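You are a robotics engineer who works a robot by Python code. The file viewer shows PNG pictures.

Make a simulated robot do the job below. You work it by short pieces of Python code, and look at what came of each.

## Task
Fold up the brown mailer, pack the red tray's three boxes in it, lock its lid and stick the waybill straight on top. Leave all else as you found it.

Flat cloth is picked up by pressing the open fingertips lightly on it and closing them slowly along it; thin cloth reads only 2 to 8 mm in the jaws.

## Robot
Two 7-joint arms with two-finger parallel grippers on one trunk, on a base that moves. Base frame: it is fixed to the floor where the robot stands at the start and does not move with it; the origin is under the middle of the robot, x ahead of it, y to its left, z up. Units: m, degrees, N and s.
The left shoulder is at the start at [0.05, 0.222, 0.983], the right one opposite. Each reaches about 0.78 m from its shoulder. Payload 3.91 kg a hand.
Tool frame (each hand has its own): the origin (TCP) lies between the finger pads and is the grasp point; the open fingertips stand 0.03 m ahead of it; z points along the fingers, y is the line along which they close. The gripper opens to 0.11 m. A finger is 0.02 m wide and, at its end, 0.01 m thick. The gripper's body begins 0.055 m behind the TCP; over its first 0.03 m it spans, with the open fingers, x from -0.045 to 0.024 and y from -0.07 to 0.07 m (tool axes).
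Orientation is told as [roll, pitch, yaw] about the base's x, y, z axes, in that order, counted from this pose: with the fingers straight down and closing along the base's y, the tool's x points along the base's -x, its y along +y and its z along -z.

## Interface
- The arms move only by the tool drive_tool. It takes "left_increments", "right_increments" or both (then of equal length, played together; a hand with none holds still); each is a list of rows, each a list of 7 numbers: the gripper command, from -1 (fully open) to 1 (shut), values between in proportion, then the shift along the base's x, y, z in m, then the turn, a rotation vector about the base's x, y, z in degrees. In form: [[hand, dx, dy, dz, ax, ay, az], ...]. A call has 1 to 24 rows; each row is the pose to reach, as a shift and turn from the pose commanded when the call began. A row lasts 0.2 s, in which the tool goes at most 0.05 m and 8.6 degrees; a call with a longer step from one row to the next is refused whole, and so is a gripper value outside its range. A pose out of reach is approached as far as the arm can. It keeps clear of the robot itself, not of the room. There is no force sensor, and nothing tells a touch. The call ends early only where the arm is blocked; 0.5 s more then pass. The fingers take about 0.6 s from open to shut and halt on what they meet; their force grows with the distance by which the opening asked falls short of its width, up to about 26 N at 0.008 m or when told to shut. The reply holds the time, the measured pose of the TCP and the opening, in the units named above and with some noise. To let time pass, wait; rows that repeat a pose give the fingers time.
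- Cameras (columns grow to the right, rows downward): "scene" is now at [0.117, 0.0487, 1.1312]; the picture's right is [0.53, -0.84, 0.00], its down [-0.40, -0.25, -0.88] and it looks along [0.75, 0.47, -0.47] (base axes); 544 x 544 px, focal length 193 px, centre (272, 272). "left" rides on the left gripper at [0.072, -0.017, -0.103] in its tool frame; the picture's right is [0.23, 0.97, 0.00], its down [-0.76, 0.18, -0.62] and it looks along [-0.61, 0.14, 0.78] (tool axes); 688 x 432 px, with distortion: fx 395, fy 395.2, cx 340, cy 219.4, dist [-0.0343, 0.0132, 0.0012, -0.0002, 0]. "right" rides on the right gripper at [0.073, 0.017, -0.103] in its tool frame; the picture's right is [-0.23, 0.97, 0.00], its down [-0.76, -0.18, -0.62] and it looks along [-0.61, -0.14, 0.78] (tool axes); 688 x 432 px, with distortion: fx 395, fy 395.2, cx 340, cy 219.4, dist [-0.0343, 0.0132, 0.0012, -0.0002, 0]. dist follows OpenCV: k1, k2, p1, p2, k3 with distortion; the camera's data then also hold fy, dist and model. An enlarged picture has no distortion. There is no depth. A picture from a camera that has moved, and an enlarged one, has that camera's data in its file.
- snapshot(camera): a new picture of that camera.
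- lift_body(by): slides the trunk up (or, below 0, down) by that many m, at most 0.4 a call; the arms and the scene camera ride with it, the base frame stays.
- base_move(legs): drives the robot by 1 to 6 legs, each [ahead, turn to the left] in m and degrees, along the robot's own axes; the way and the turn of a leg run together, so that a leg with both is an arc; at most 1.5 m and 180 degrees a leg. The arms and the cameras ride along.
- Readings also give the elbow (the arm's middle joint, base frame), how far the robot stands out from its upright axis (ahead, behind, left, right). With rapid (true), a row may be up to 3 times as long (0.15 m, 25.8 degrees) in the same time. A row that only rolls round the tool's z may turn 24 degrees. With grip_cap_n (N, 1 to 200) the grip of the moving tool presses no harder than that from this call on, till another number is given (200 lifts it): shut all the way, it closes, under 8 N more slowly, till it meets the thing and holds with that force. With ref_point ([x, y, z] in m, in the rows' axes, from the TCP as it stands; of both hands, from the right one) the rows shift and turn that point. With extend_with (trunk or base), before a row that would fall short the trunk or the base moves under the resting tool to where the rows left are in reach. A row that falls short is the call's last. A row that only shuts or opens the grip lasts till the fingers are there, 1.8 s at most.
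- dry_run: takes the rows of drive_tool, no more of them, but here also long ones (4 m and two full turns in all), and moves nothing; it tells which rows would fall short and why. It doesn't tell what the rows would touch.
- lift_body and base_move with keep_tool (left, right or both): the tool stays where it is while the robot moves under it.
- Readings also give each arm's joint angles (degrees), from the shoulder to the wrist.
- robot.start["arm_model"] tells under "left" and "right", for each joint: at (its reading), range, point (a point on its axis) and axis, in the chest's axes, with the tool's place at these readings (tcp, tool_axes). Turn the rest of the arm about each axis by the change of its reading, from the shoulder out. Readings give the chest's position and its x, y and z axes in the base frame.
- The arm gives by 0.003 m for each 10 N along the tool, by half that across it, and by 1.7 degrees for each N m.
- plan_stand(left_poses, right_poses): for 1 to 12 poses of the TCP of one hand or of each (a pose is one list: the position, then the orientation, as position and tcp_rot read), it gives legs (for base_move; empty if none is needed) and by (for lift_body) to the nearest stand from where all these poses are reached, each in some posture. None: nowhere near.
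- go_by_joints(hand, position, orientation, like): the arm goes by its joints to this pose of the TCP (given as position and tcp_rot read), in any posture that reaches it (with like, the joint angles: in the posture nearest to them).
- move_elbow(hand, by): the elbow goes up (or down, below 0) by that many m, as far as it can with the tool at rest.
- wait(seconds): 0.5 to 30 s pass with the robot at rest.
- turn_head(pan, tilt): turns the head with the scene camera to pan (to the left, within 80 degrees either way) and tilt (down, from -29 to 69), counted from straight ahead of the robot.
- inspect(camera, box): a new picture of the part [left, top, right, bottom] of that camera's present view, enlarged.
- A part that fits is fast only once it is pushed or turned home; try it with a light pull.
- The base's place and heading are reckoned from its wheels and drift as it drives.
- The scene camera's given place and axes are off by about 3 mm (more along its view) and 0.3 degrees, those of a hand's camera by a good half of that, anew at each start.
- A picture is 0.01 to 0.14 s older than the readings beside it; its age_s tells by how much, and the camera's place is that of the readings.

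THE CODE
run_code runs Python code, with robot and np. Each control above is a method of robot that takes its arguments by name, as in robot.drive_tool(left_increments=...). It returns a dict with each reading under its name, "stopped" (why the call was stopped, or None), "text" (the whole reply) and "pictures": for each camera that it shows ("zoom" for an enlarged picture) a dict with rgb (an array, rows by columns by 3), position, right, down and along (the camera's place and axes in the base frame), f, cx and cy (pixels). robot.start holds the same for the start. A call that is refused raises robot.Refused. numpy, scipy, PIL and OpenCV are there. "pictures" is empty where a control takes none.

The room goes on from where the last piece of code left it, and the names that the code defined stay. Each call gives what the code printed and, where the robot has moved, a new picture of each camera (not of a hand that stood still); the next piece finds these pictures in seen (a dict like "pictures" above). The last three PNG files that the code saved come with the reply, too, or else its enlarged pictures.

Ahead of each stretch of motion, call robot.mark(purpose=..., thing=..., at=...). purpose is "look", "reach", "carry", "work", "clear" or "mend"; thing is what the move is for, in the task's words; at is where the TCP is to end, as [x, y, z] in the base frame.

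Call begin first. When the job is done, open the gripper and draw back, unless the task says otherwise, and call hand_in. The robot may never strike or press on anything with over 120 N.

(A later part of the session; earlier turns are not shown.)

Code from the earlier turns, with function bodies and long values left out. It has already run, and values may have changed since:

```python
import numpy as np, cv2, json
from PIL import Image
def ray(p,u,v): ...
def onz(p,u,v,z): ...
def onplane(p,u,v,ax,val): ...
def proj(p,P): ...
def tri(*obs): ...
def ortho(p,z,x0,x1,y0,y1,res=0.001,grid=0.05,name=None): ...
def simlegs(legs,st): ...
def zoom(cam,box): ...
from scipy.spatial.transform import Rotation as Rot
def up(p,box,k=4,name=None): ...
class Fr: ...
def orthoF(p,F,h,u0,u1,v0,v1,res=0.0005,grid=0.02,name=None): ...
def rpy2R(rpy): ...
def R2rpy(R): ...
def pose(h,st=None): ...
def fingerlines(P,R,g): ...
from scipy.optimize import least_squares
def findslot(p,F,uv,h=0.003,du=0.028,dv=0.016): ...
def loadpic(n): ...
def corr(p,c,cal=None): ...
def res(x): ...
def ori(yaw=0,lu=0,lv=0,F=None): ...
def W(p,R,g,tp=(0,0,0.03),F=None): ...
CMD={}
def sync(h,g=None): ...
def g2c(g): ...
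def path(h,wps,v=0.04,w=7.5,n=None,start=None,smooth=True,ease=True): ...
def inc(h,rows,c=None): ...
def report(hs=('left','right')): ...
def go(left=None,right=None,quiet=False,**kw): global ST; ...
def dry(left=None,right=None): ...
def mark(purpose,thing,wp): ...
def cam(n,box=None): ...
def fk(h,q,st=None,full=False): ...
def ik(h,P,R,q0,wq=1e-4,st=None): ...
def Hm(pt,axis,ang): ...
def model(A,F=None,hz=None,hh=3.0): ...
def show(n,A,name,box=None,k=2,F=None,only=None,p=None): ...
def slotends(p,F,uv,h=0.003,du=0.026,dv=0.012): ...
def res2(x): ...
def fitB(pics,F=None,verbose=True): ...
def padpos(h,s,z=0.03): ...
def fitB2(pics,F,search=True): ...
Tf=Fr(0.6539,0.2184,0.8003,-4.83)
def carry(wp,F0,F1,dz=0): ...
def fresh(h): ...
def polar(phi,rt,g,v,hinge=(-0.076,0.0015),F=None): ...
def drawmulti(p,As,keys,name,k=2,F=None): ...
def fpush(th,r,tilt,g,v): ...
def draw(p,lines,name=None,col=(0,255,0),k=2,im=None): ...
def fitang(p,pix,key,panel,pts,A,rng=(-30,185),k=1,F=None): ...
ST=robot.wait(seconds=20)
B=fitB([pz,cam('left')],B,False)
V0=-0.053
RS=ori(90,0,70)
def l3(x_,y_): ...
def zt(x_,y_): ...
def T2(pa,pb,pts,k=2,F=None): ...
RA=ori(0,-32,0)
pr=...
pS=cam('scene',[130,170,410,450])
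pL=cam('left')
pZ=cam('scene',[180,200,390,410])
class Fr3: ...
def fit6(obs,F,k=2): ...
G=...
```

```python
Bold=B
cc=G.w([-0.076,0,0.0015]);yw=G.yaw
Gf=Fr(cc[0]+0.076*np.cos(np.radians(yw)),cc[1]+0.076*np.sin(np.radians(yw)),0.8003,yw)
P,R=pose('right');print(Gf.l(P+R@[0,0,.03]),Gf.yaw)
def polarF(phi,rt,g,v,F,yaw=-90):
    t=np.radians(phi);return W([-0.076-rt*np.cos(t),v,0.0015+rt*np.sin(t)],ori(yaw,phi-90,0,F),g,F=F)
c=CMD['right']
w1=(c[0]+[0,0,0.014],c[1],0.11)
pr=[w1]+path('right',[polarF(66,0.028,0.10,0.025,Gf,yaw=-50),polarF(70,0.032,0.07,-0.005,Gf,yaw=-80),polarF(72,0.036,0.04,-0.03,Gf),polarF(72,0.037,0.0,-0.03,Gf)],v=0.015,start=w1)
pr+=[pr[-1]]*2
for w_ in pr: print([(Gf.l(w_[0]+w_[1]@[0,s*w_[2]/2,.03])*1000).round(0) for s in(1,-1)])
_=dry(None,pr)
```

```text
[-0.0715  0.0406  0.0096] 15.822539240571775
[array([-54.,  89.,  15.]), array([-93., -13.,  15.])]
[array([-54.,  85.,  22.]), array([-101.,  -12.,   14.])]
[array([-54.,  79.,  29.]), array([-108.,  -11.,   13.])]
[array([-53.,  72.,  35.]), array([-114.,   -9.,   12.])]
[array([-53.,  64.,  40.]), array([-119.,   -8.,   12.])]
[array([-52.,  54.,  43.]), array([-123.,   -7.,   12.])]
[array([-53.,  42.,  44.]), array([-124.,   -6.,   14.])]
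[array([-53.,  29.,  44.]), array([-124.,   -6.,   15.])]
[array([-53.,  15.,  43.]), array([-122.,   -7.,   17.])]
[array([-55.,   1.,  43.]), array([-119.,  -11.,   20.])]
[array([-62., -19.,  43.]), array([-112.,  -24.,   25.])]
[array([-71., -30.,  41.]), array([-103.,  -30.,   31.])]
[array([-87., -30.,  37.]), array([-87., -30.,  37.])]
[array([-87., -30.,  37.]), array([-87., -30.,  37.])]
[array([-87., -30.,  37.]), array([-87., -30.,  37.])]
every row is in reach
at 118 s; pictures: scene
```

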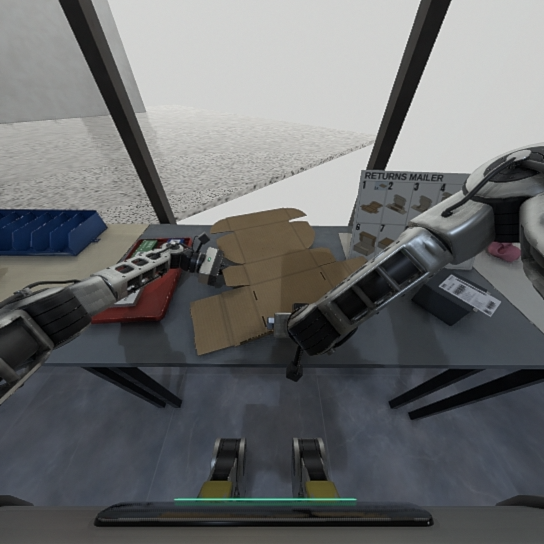

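```python
mark('mend','pinch the front wall again',pr[-1])
go(right=pr[:12])
pL=cam('left');pR=cam('right');pZ=cam('scene',[180,200,390,410])
_=show('scene',{'front':80,'back':0,'beL':20},'o1.png',F=G,p=pZ);_=show('right',{'front':80,'back':0,'beL':20},'o2.png',F=G,p=pR)
```

```text
left tip(box mm) [146.6 101.6  30.1] err(box mm) [ 0.6 -0.4  0.1] rot err [-0. -0. -0.] gap 0.0001 q [56.9, 27.7, -70.7, 46.1, -38.2, 68.9, -102.3]
right tip(box mm) [   3.4 -106.    37.4] err(box mm) [-0.3  2.4  1.5] rot err [-0.2  0.2  0.2] gap 0.0336 q [96.1, 43.7, -118.2, 124.0, -118.0, 60.2, -21.5]
at 122 s; pictures: scene, right, o1.png, o2.png
```

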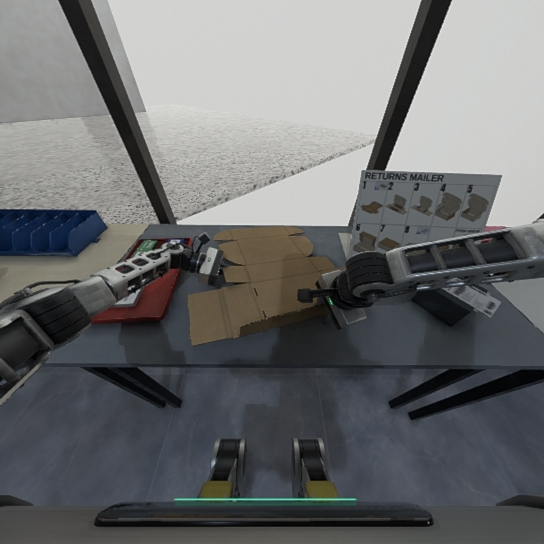

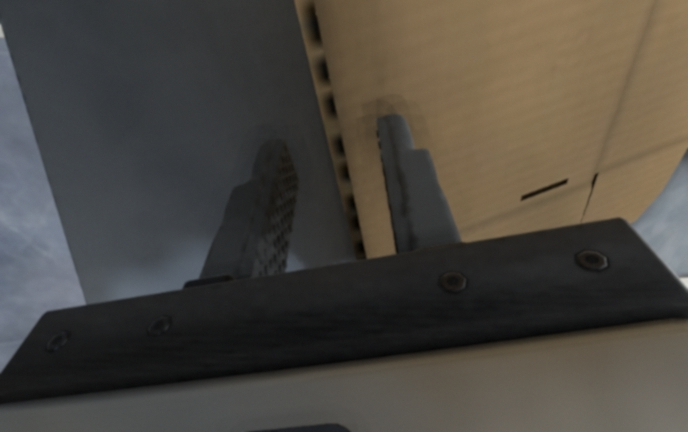

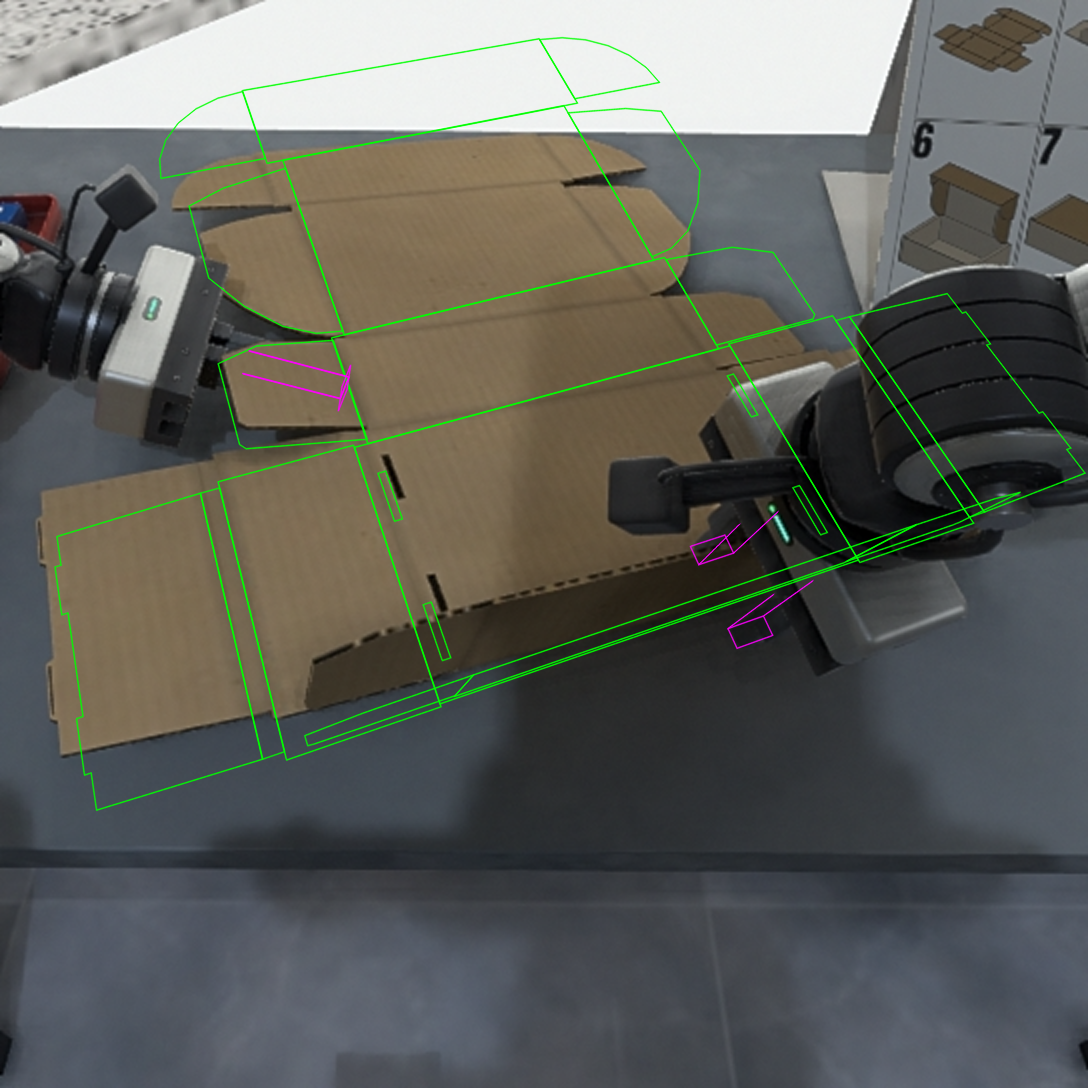

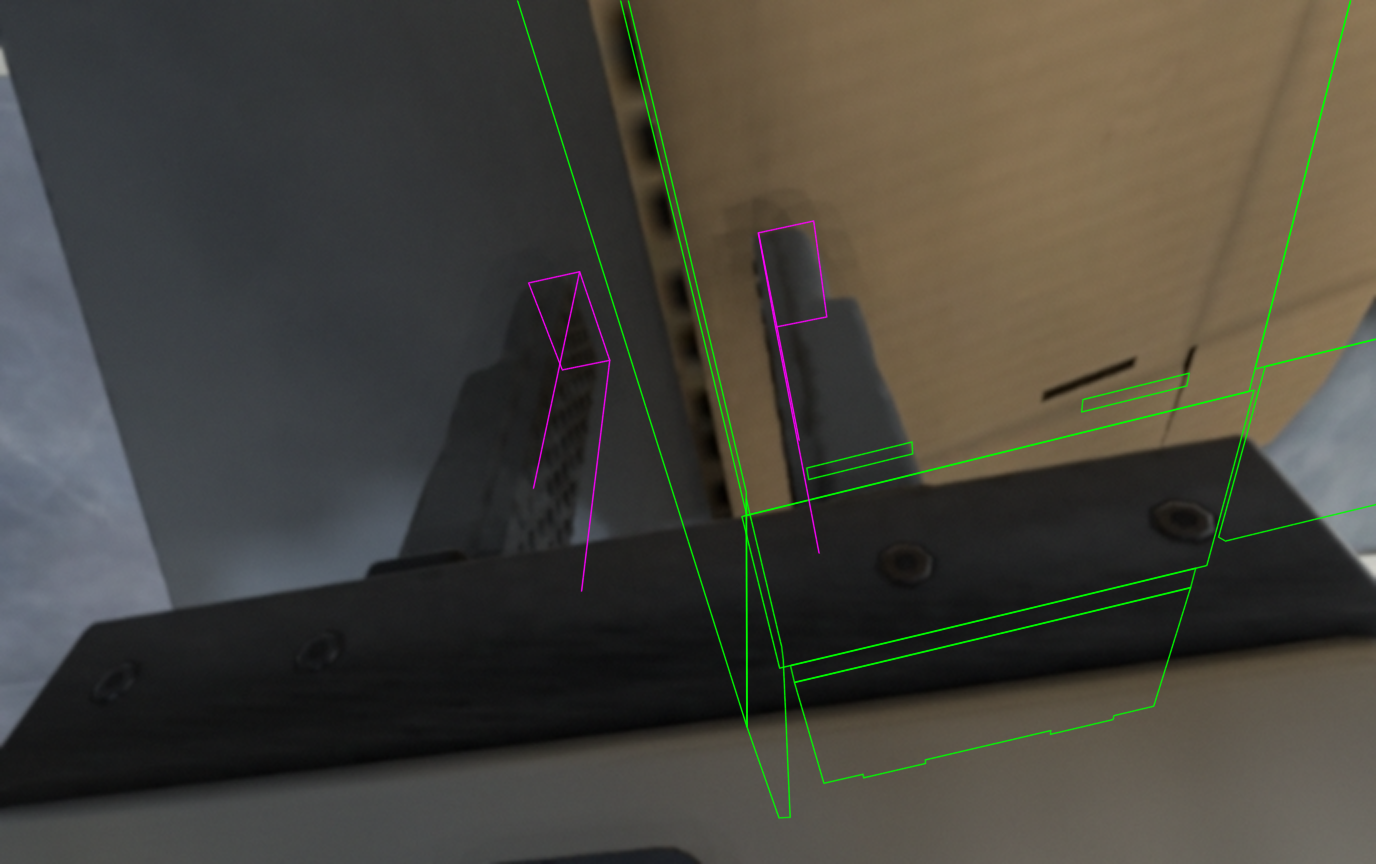

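```python
Image.fromarray(cv2.resize(pL['rgb'],None,fx=2,fy=2,interpolation=cv2.INTER_CUBIC)).save('o2.png')
G2=fit6([(pZ,(56,111.2,3),(387,456)),(pZ,(24.7,111.2,3),(401,498)),(pZ,(-24.7,111.2,3),(432,576)),(pZ,(77.5,199,3),(214,454)),(pZ,(71,285,3),(42,491)),(pZ,(-71,285,3),(62,753)),
 (pR,(56,-111.2,3),(1135,361)),(pR,(24.7,-111.2,3),(1044,397)),(pR,(78,-114,3),(1192,348))],Gf)
P,R=pose('right');print(G2.l(P+R@[0,0,.03]))
_=show('right',{'front':80,'back':0,'beL':20},'o1.png',F=G2,p=pR)
print(fitang(pR,(632,10),'front','front',[(-151.5,-114),(-151.5,114)],{},k=2,F=G2))
```

```text
[-0.5 -0.2  0.8  0.5 -0.4 -0.8  1.1 -0.3  0.3  0.1 -0.8  0.6 -0.3  0.4 -0.3  0.1  0.5 -0.9]
origin [-7.7  0.  26. ] ypr [-0.7 -0.5  7.7]
[-0.0785 -0.0269  0.0158]
[(78.0, 0.3)]
at 122 s; pictures: o2.png, o1.png
```

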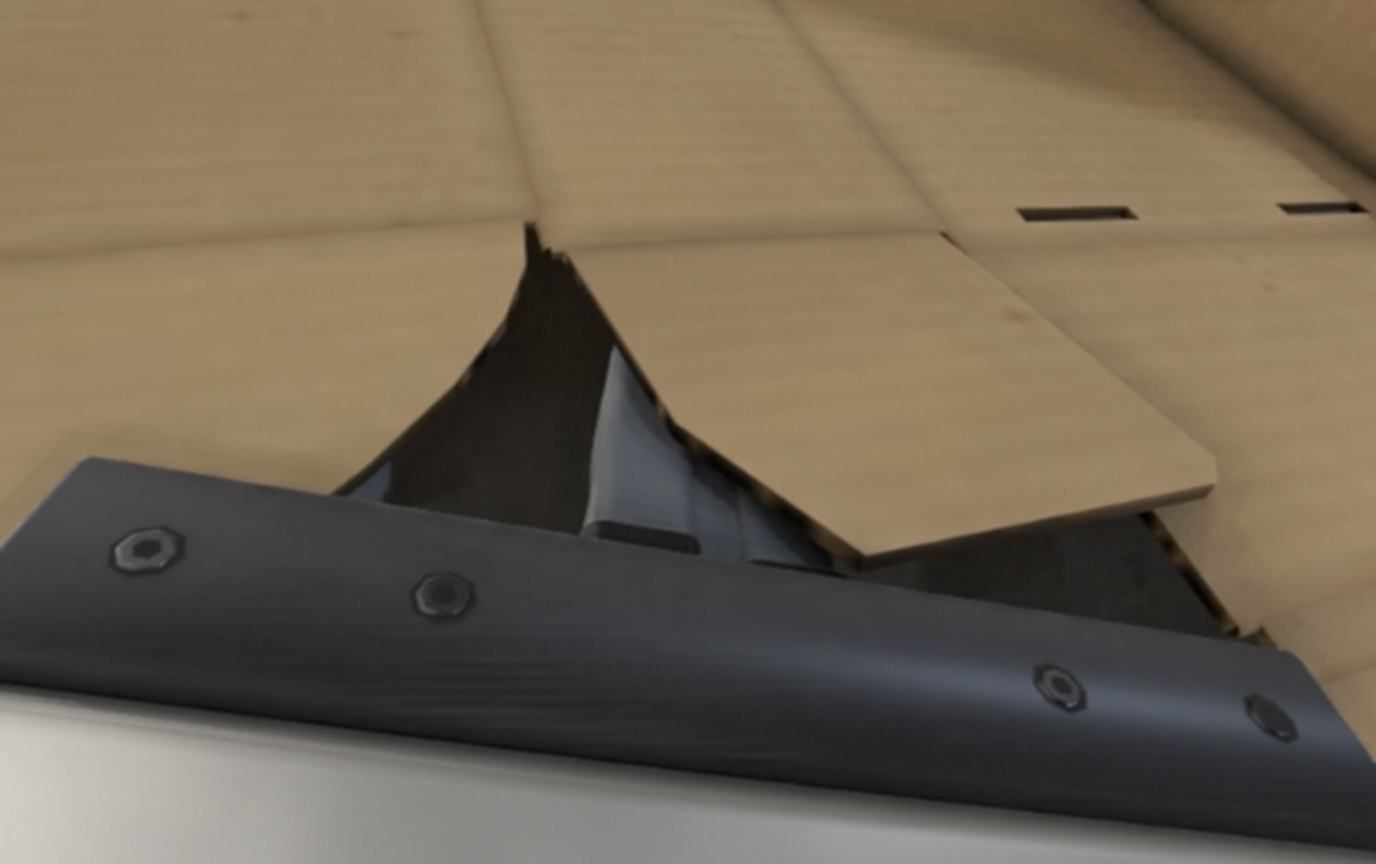

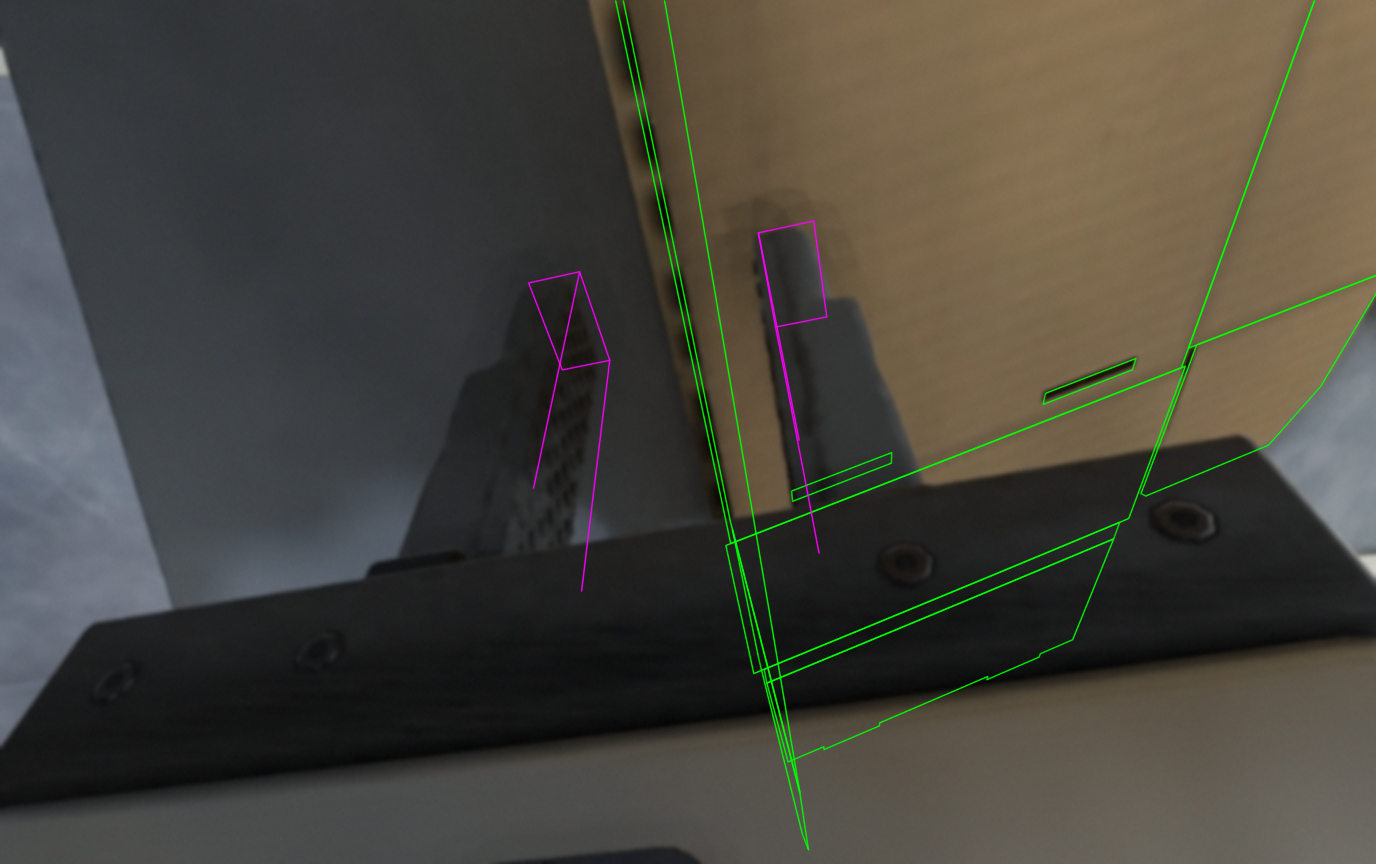

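```python
V0=-0.035
a=polarF(78,0.038,0.03,V0,G2);b=polarF(78,0.038,0.0,V0,G2)
pr=path('right',[a],v=0.012)+[b,b,b]
Pl,Rl=pose('left');tipL=Pl+Rl@[0,0,.03]
G2f=Fr(G2.o[0],G2.o[1],0.8003,G2.yaw);l0=G2f.l(tipL);print(l0)
rows=[];N=10
for i in range(1,N+1):
    f=i/N;s=f*f*(3-2*f)*0.5+f*0.5
    yw=G2.yaw*(1-s)+Tf.yaw*s;ll=l0[:2]*(1-s)+np.array([0.142,0.101])*s
    Rz=Rot.from_euler('z',yw,degrees=True).as_matrix();o=tipL-Rz@np.r_[ll,0];o[2]=0.8003+(G2.o[2]-0.8003)*(1-min(1,f*1.1))
    Fi=Fr3(o,Rz@Rot.from_euler('x',7.7*(1-min(1,f*1.1)),degrees=True).as_matrix())
    rows.append(polarF(78+10*f,0.038,0,V0,Fi))
B=Fr(o[0],o[1],0.8003,yw);print(Tf.l(B.o))
_=dry(None,pr+rows)
mark('mend','square the brown mailer again',rows[-1])
go(right=pr+rows)
pL=cam('left');pR=cam('right');pZ=cam('scene',[180,200,390,410])
Gg=Fr3(B.w([-0.076,0,0])+B.R@Rot.from_euler('y',-11.5,degrees=True).apply([0.076,0,0]),B.R@Rot.from_euler('y',-11.5,degrees=True).as_matrix())
_=show('scene',{'front':99,'back':0,'beL':20},'o1.png',F=Gg,p=pZ);_=show('left',{'front':99,'back':0,'beL':20},'o2.png',F=Gg,p=pL)
```

```text
[0.1277 0.1163 0.0301]
[-0.0621 -0.0092  0.    ]
every row is in reach
left tip(box mm) [142.3 102.1  30. ] err(box mm) [ 0.8  0.8 -0.1] rot err [-0.2 -0.1  0.1] gap 0.0001 q [57.0, 27.9, -70.7, 46.5, -38.2, 69.0, -102.1]
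right tip(box mm) [-78.9 -31.9  40.8] err(box mm) [-1.4  3.   1.3] rot err [ 0.2  0.4 -0.9] gap 0.0025 q [95.5, 24.7, -112.8, 121.0, -98.3, 69.9, 8.3]
at 126 s; pictures: scene, right, o1.png, o2.png
```

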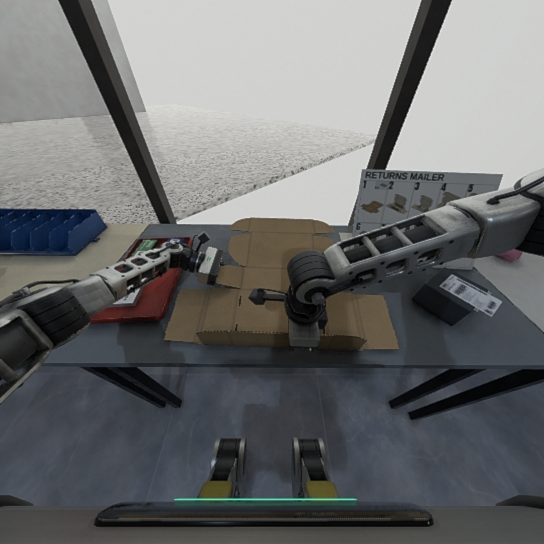

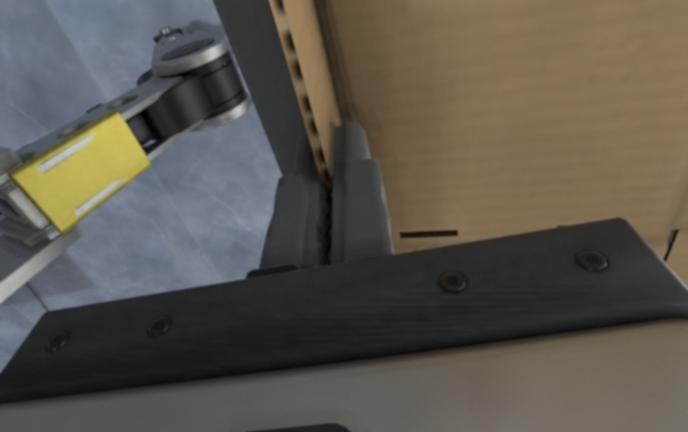

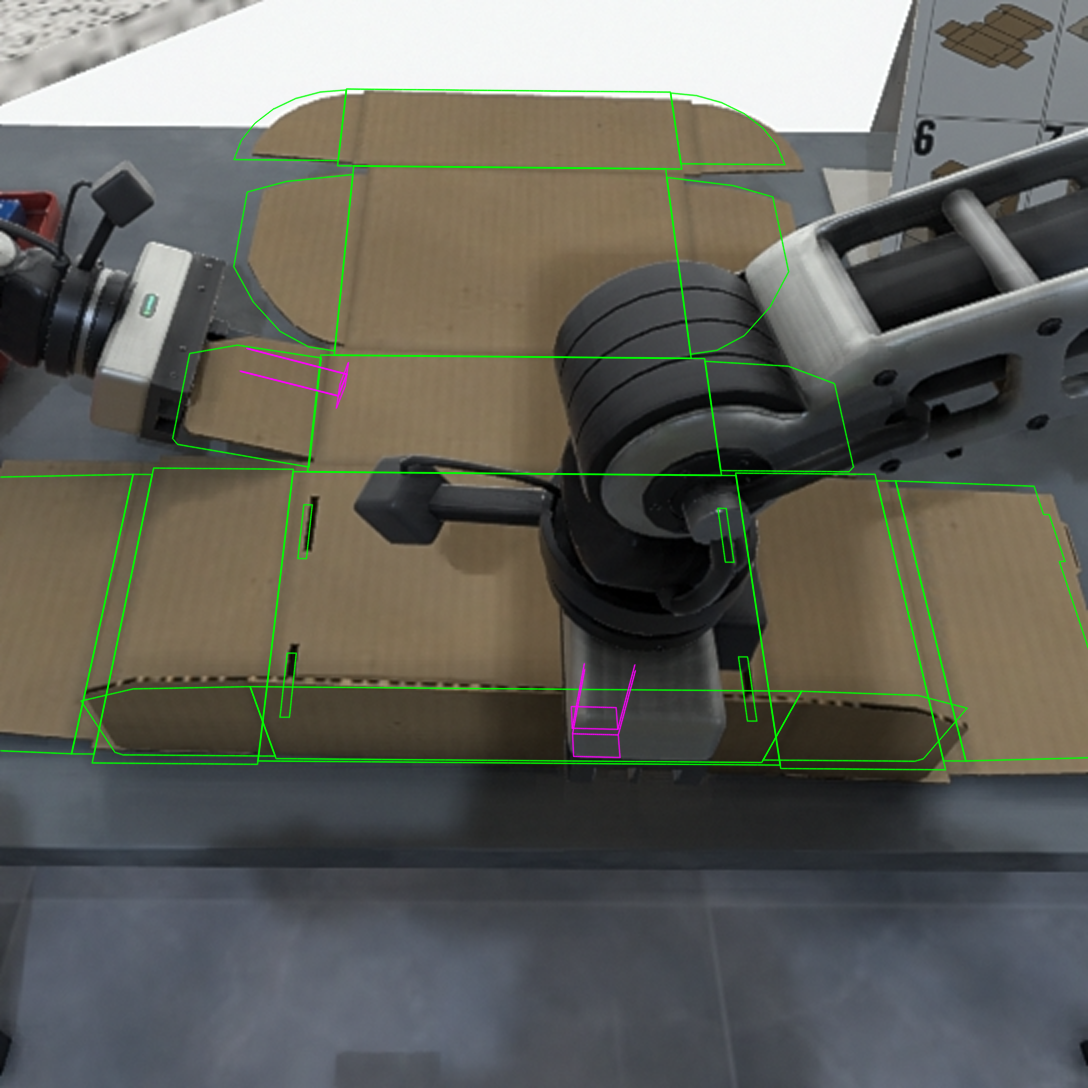

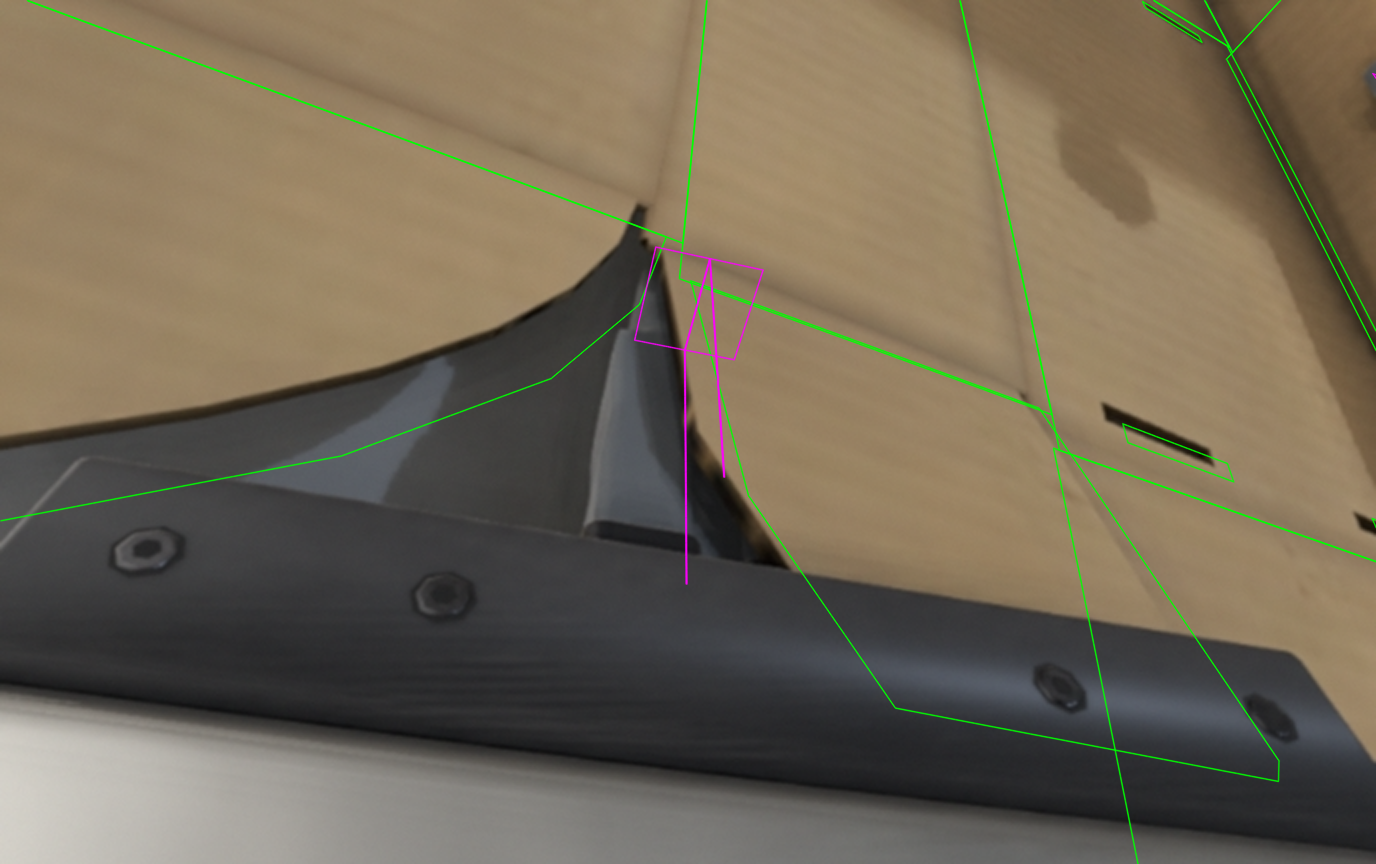

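```python
def bpush(th,r=0.061,v=0.104,R=None):
    t=np.radians(th);n=0.0015+0.010*(abs(np.cos(t))+abs(np.sin(t)))+0.003*max(0,np.cos(t))
    return W([0.076+r*np.cos(t)+n*np.sin(t),v,0.0015+r*np.sin(t)-n*np.cos(t)],RS if R is None else R,0.0)
pr=path('right',[polarF(112,0.038,0,V0,B),polarF(135,0.038,0,V0,B)],w=6.5)
pl=path('left',[W([0.143,0.105,0.030],RS,0.0)],n=2);pl+=[pl[-1]]*(len(pr)-2)
pl+=[bpush(42,0.069),bpush(48,0.064),bpush(55),bpush(62)]
_=dry(pl,pr)
mark('work','fold up the back wall',pl[-1])
go(pl,pr)
pL=cam('left');pR=cam('right');pZ=cam('scene',[160,170,410,420])
_=show('scene',{'front':135,'back':62,'beL':10},'o1.png',p=pZ);_=show('left',{'front':135,'back':62,'beL':10},'o2.png',p=pL)
```

```text
every row is in reach
left tip(box mm) [121.8 107.3  47.9] err(box mm) [2.3 3.3 0.3] rot err [-0.  -0.3  0.7] gap 0.0001 q [55.7, 35.2, -70.5, 60.0, -38.7, 63.6, -97.4]
right tip(box mm) [-51.4 -33.   31. ] err(box mm) [-2.2  2.1  2.5] rot err [0.6 0.4 0.8] gap 0.0025 q [80.1, 13.2, -105.9, 67.1, -55.7, 97.5, -39.5]
at 129 s; pictures: scene, right, left, o1.png, o2.png
```

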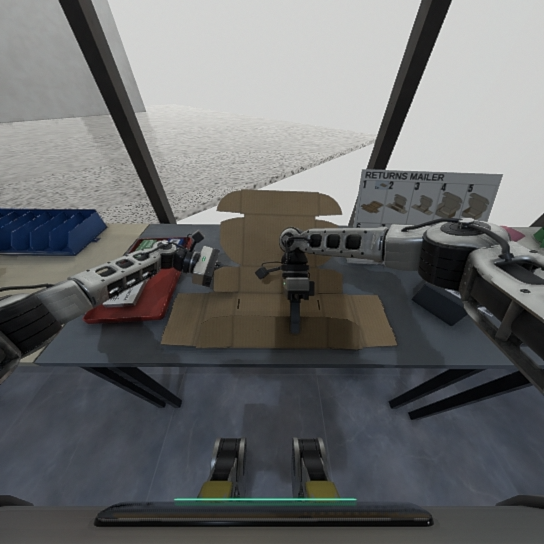

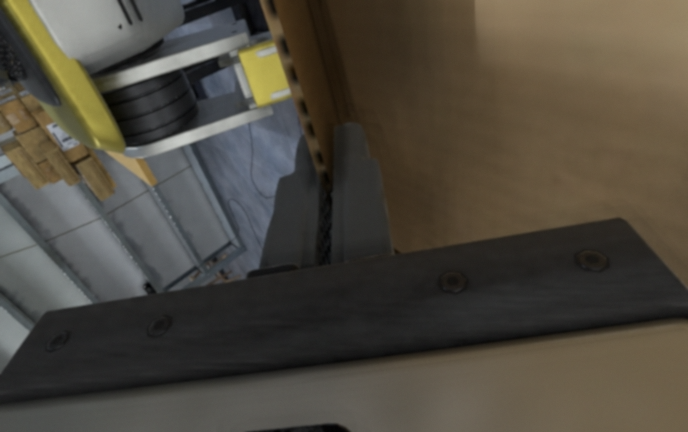

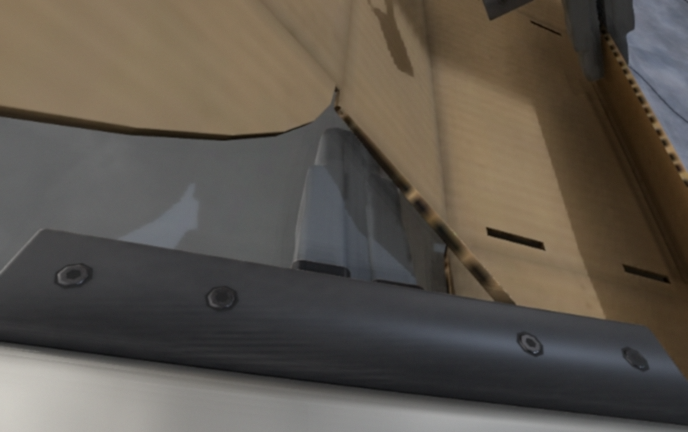

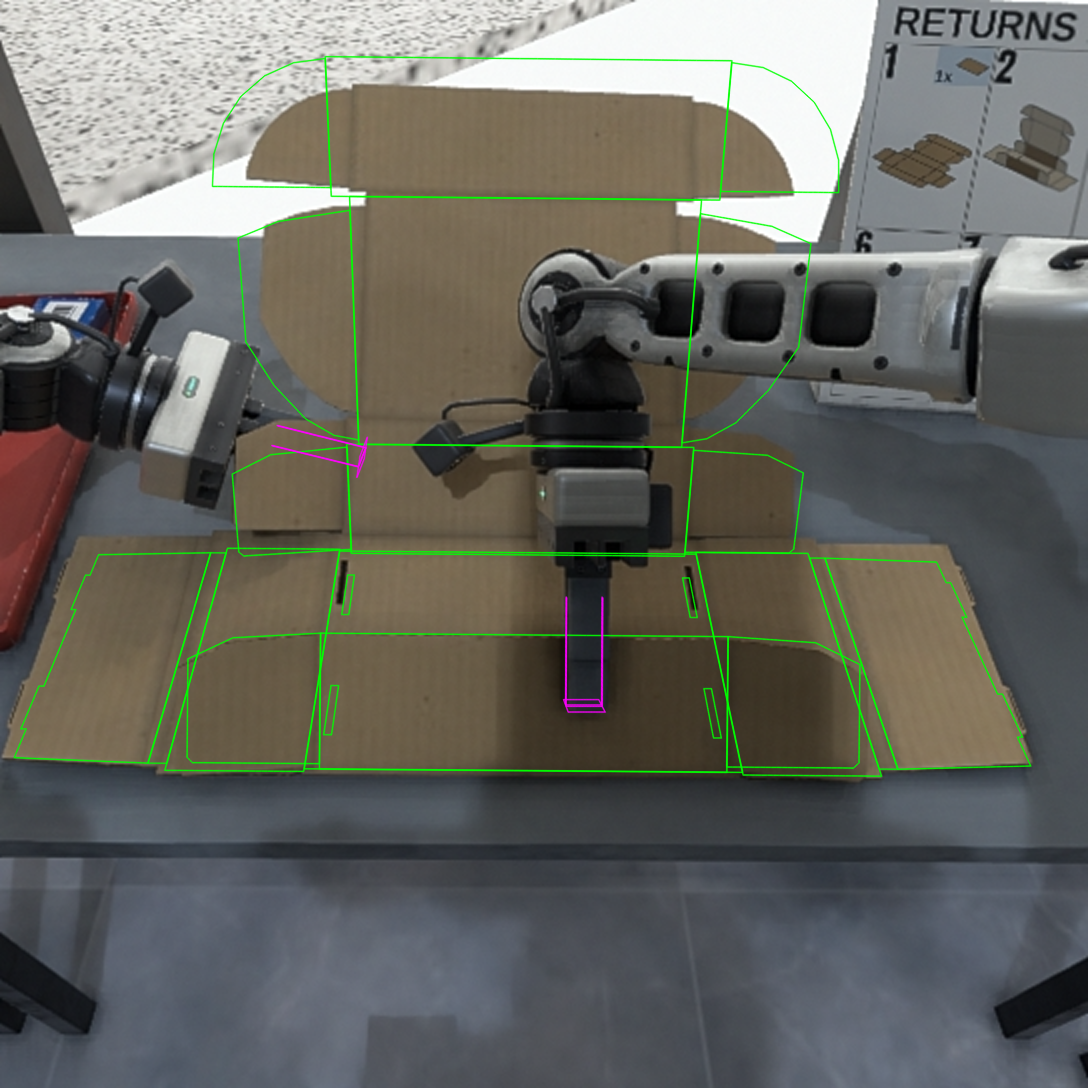

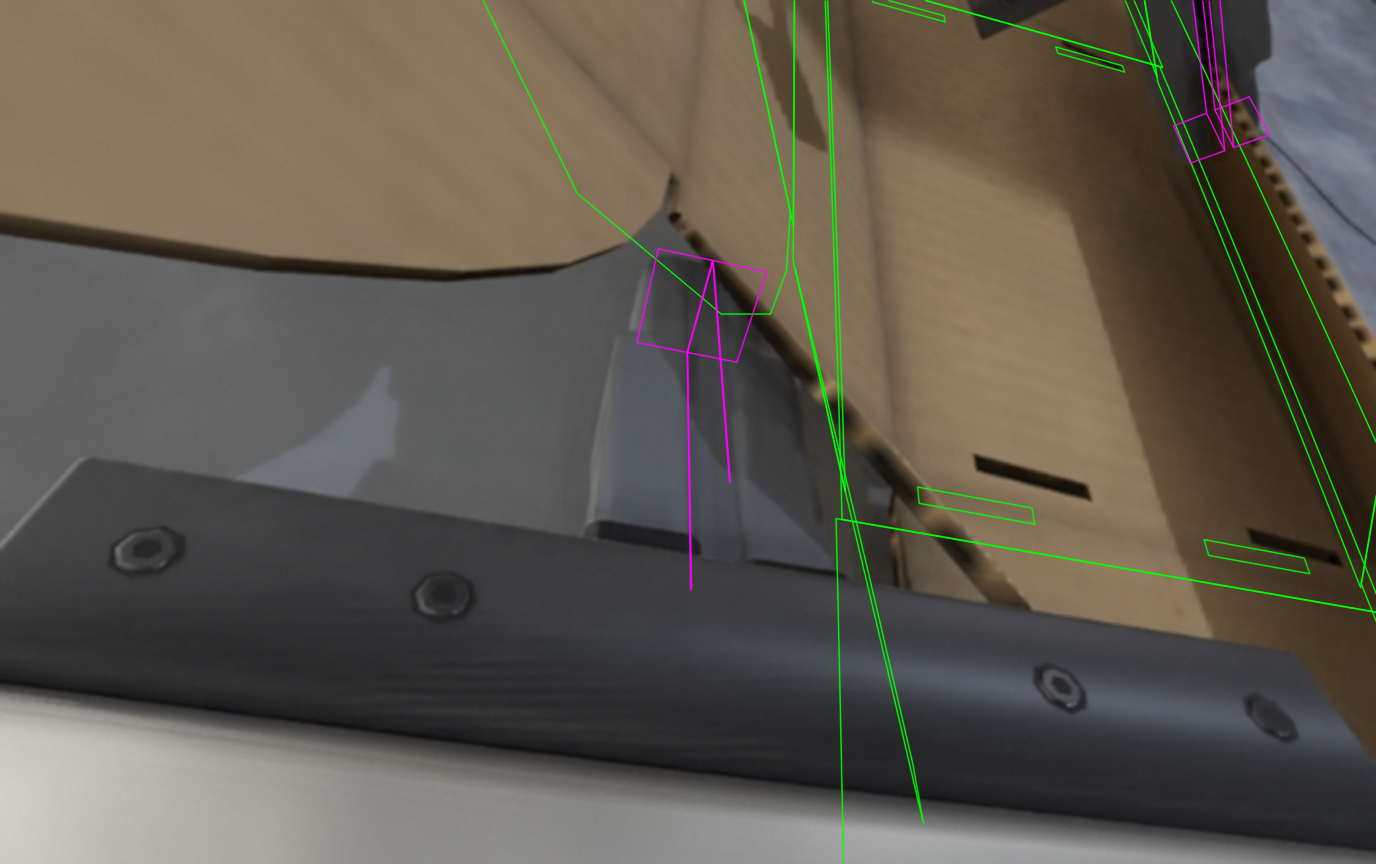

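```python
G3=fit6([(pZ,(56,111.2,3),(344,561)),(pZ,(24.7,111.2,3),(340,604)),(pZ,(56,-111.2,3),(688,567)),(pZ,(24.7,-111.2,3),(693,611)),(pZ,(-77.5,199,3),(157,773)),(pZ,(-77.5,-199,3),(884,779)),
 (pL,(56,111.2,3),(975,462)),(pL,(24.7,111.2,3),(1089,492)),(pL,(-24.7,111.2,3),(1249,536)),(pL,(-56,111.2,3),(1340,561))],B)
print(fitang(pL,(675,212),'back','back',[(153,114)],{},F=G3,k=2))
print(fitang(pZ,(365,196),'lid','lid',[(309,106)],{'back':33},F=G3,k=2))
P,R=pose('left');print(G3.l(P+R@[0,0,.03]))
_=show('left',{'front':140,'back':33,'beL':10},'o2.png',p=pL,F=G3)
```

```text
[ 0.8  0.6 -0.3  1.   0.1 -0.6  1.5 -0.8  0.3 -0.7 -1.4  0.3 -0.   0.2 -0.1  0.4  0.2  0.2  0.5  0.1]
origin [-3.5  1.5 12.4] ypr [-0.  -6.4  0.3]
[(33.5, 2.7)]
[(0.5, 0.3)]
[0.1284 0.106  0.0207]
at 129 s; pictures: o2.png
```

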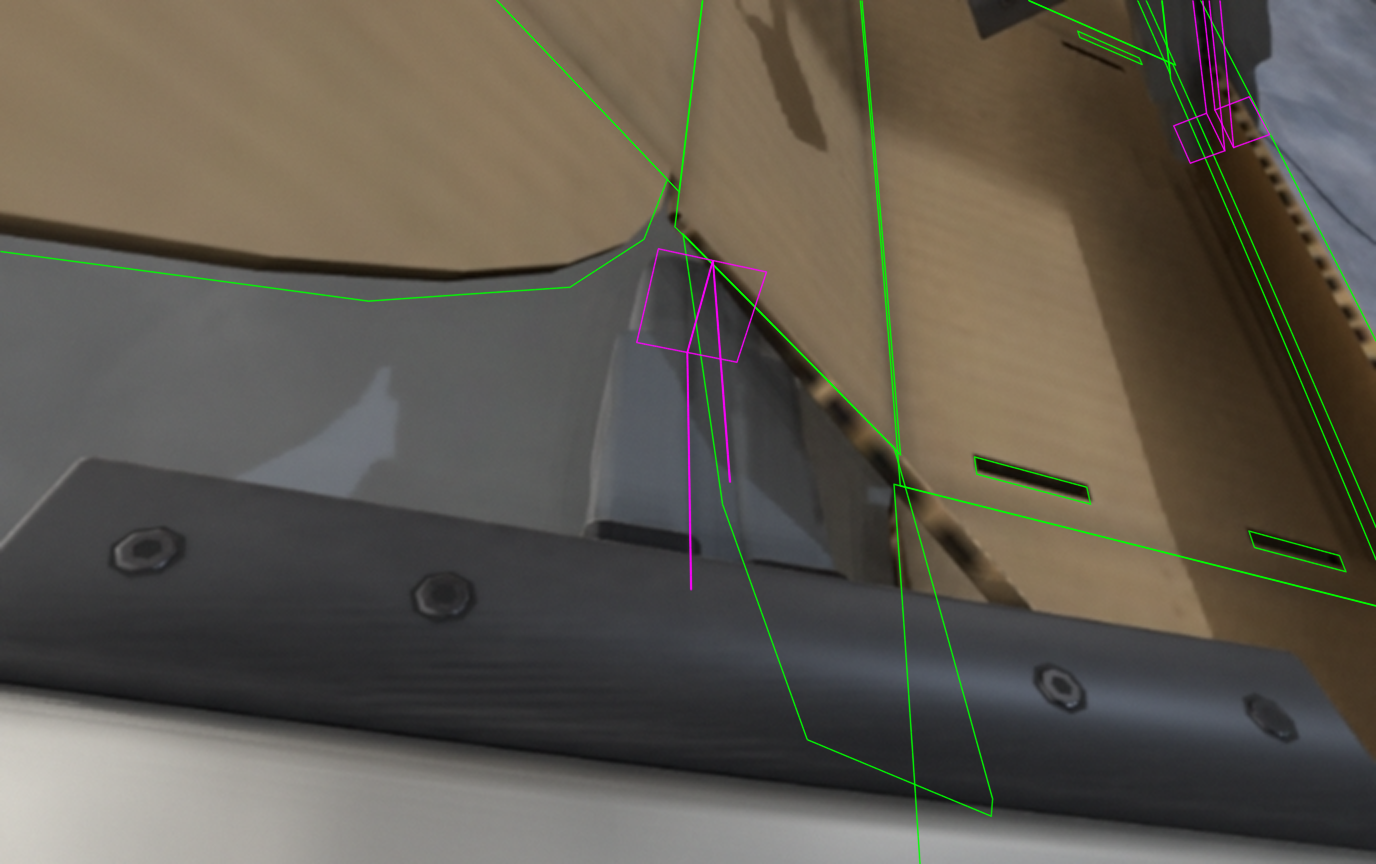

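```python
B=Fr(*B.w([-0.003,0.001,0]),B.yaw)
pl=[W([0.117,0.101,0.055],RS,0),W([0.111,0.099,0.060],RS,0),W([0.104,0.098,0.063],RS,0),W([0.097,0.098,0.064],RS,0),W([0.090,0.098,0.064],RS,0),W([0.084,0.098,0.064],RS,0)]
Bc=Fr(*B.w([0.002,-0.001,0]),B.yaw)
pr=[polarF(a,0.037,0,V0,Bc) for a in(134,130,124,117,110,103)]
mark('work','fold up the back wall',pl[-1])
go(pl,pr)
pL=cam('left');pR=cam('right');pZ=cam('scene',[150,140,420,410])
_=show('scene',{'front':103,'back':92,'beL':10},'o1.png',p=pZ);_=show('left',{'front':103,'back':92,'beL':10},'o2.png',p=pL)
```

```text
left tip(box mm) [ 91.8 103.6  69. ] err(box mm) [7.3 5.7 4.8] rot err [-0.4 -0.4  0.8] gap 0.0001 q [53.6, 43.0, -70.2, 75.6, -39.3, 57.0, -92.6]
right tip(box mm) [-72.1 -35.9  37.4] err(box mm) [-5.4  0.6 -0.4] rot err [-0.6  2.1  0.9] gap 0.0027 q [92.5, 23.9, -110.8, 106.4, -78.0, 73.7, -12.7]
at 131 s; pictures: scene, right, left, o1.png, o2.png
```

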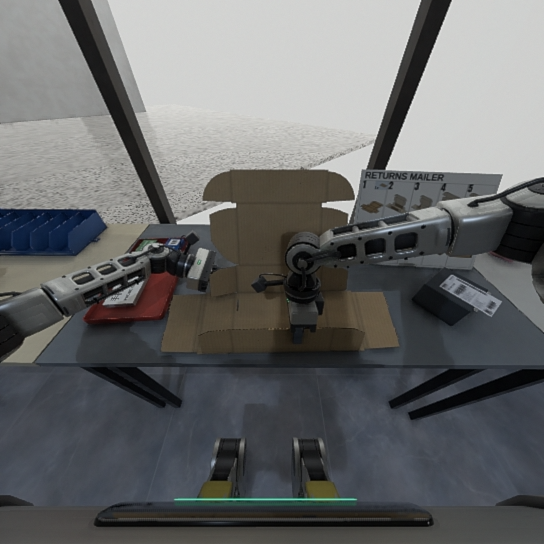

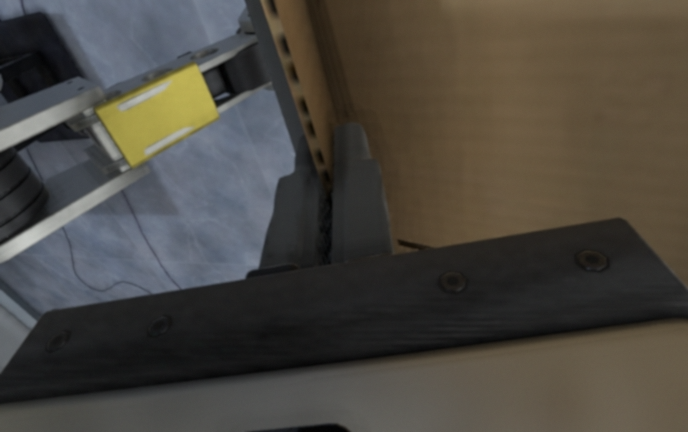

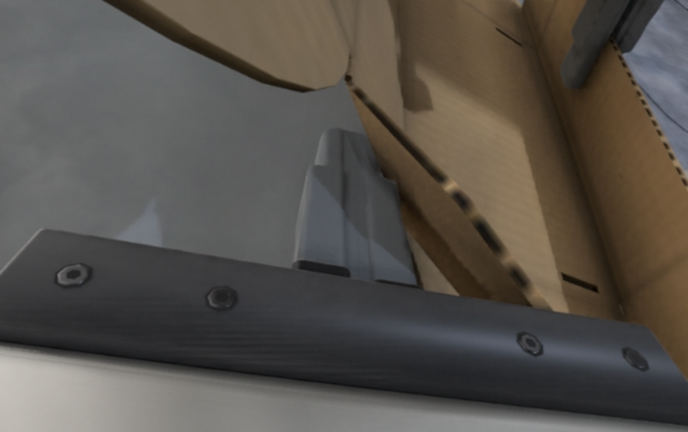

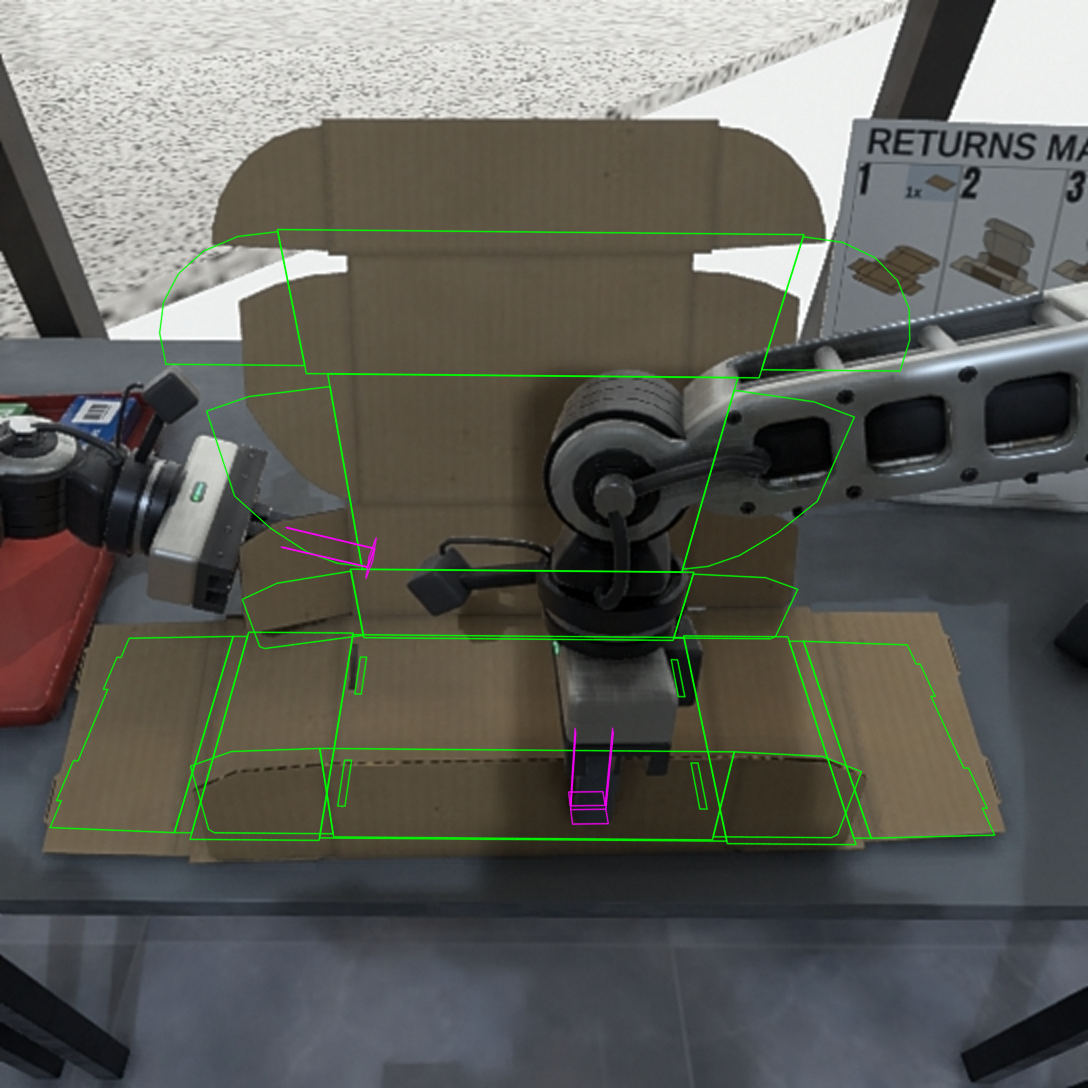

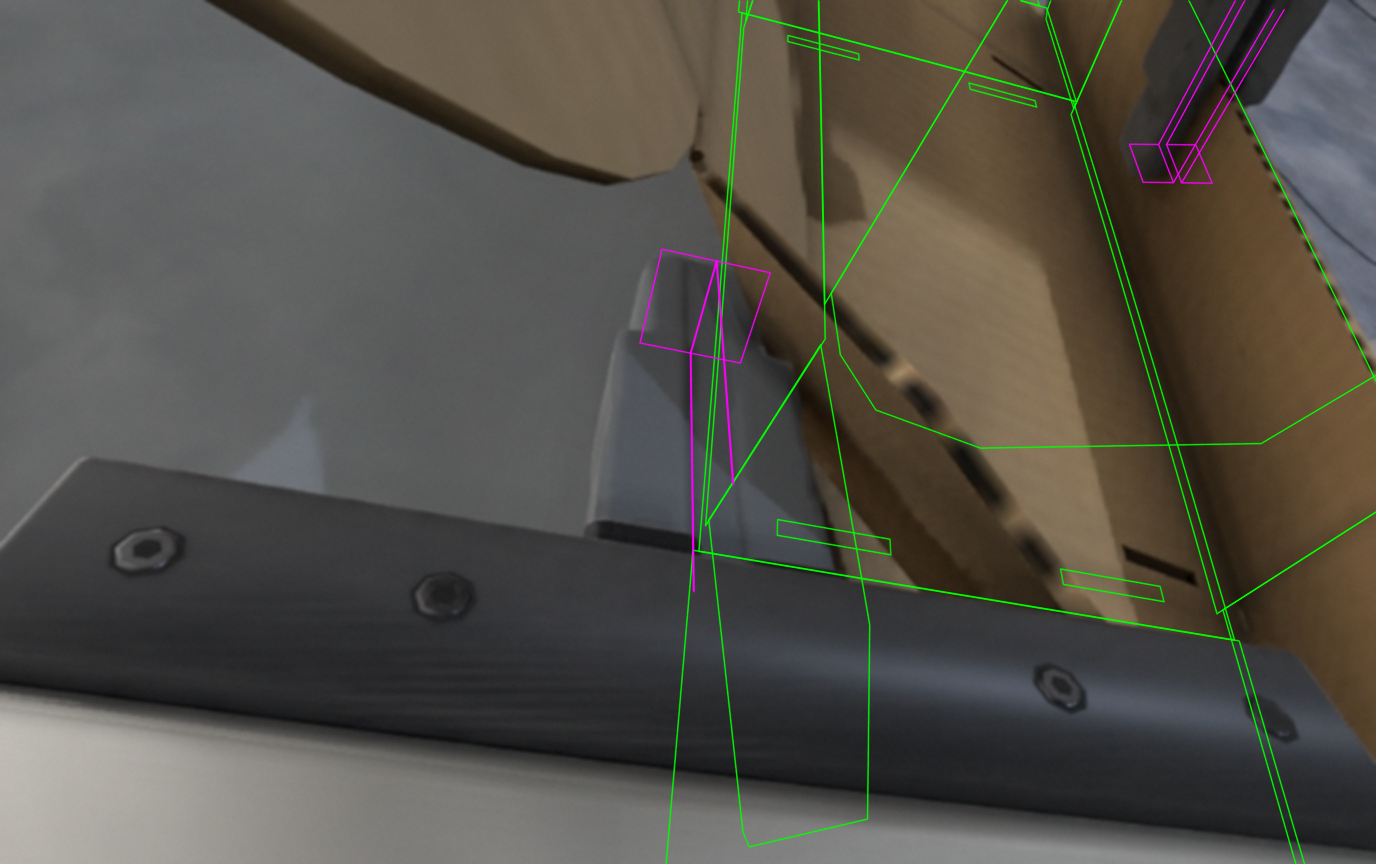

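```python
pZ2=cam('scene',[155,240,275,360]);Image.fromarray(cv2.resize(pZ2['rgb'],None,fx=2,fy=2,interpolation=cv2.INTER_CUBIC)).save('o3.png')
G4=fit6([(pZ,(-77.5,199,3),(190,860)),(pZ,(-71,285,3),(44,849)),(pZ,(71,285,3),(94,626)),(pZ,(77.5,199,3),(226,619)),(pZ,(71,-285,3),(937,613)),(pZ,(-71,-285,3),(1004,831)),(pZ,(77.5,-199,3),(809,609)),
 (pL,(-24.7,111.2,3),(1126,553)),(pL,(-56,111.2,3),(1195,578))],B)
print(fitang(pL,(697,152),'back','back',[(153,114)],{},F=G4,k=2),fitang(pZ,(347,254),'back','lid',[(309,106)],{},F=G4,k=2))
P,R=pose('left');print(G4.l(P+R@[0,0,.03]));print([ (G4.l(P+R@np.array(a))*1000).round(0) for a in[(-.045,.062,-.055),(-.045,-.062,-.055),(-.024,.062,-.055),(.024,.062,-.055)]])
P,R=pose('right');print(G4.l(P+R@[0,0,.03]),R2rpy(G4.R.T@R))
```

```text
[ 0.5  0.4  1.9  1.8  3.6 -0.2  1.1 -3.  -1.4 -0.4 -1.3  1.7 -0.5 -2.5  1.5  0.9  2.6  1.8]
origin [-9.6 -1.1 22. ] ypr [  1.5 -17.2  -0.6]
[(39.5, 2.2)] [(40.5, 1.6)]
[0.1134 0.1019 0.0153]
[array([ 52., 198.,  20.]), array([170., 196., -15.]), array([ 57., 191.,  39.]), array([ 70., 174.,  82.])]
[-0.0559 -0.0334  0.0332] [-32.3006  -0.1394 -90.3648]
at 131 s; pictures: o3.png
```

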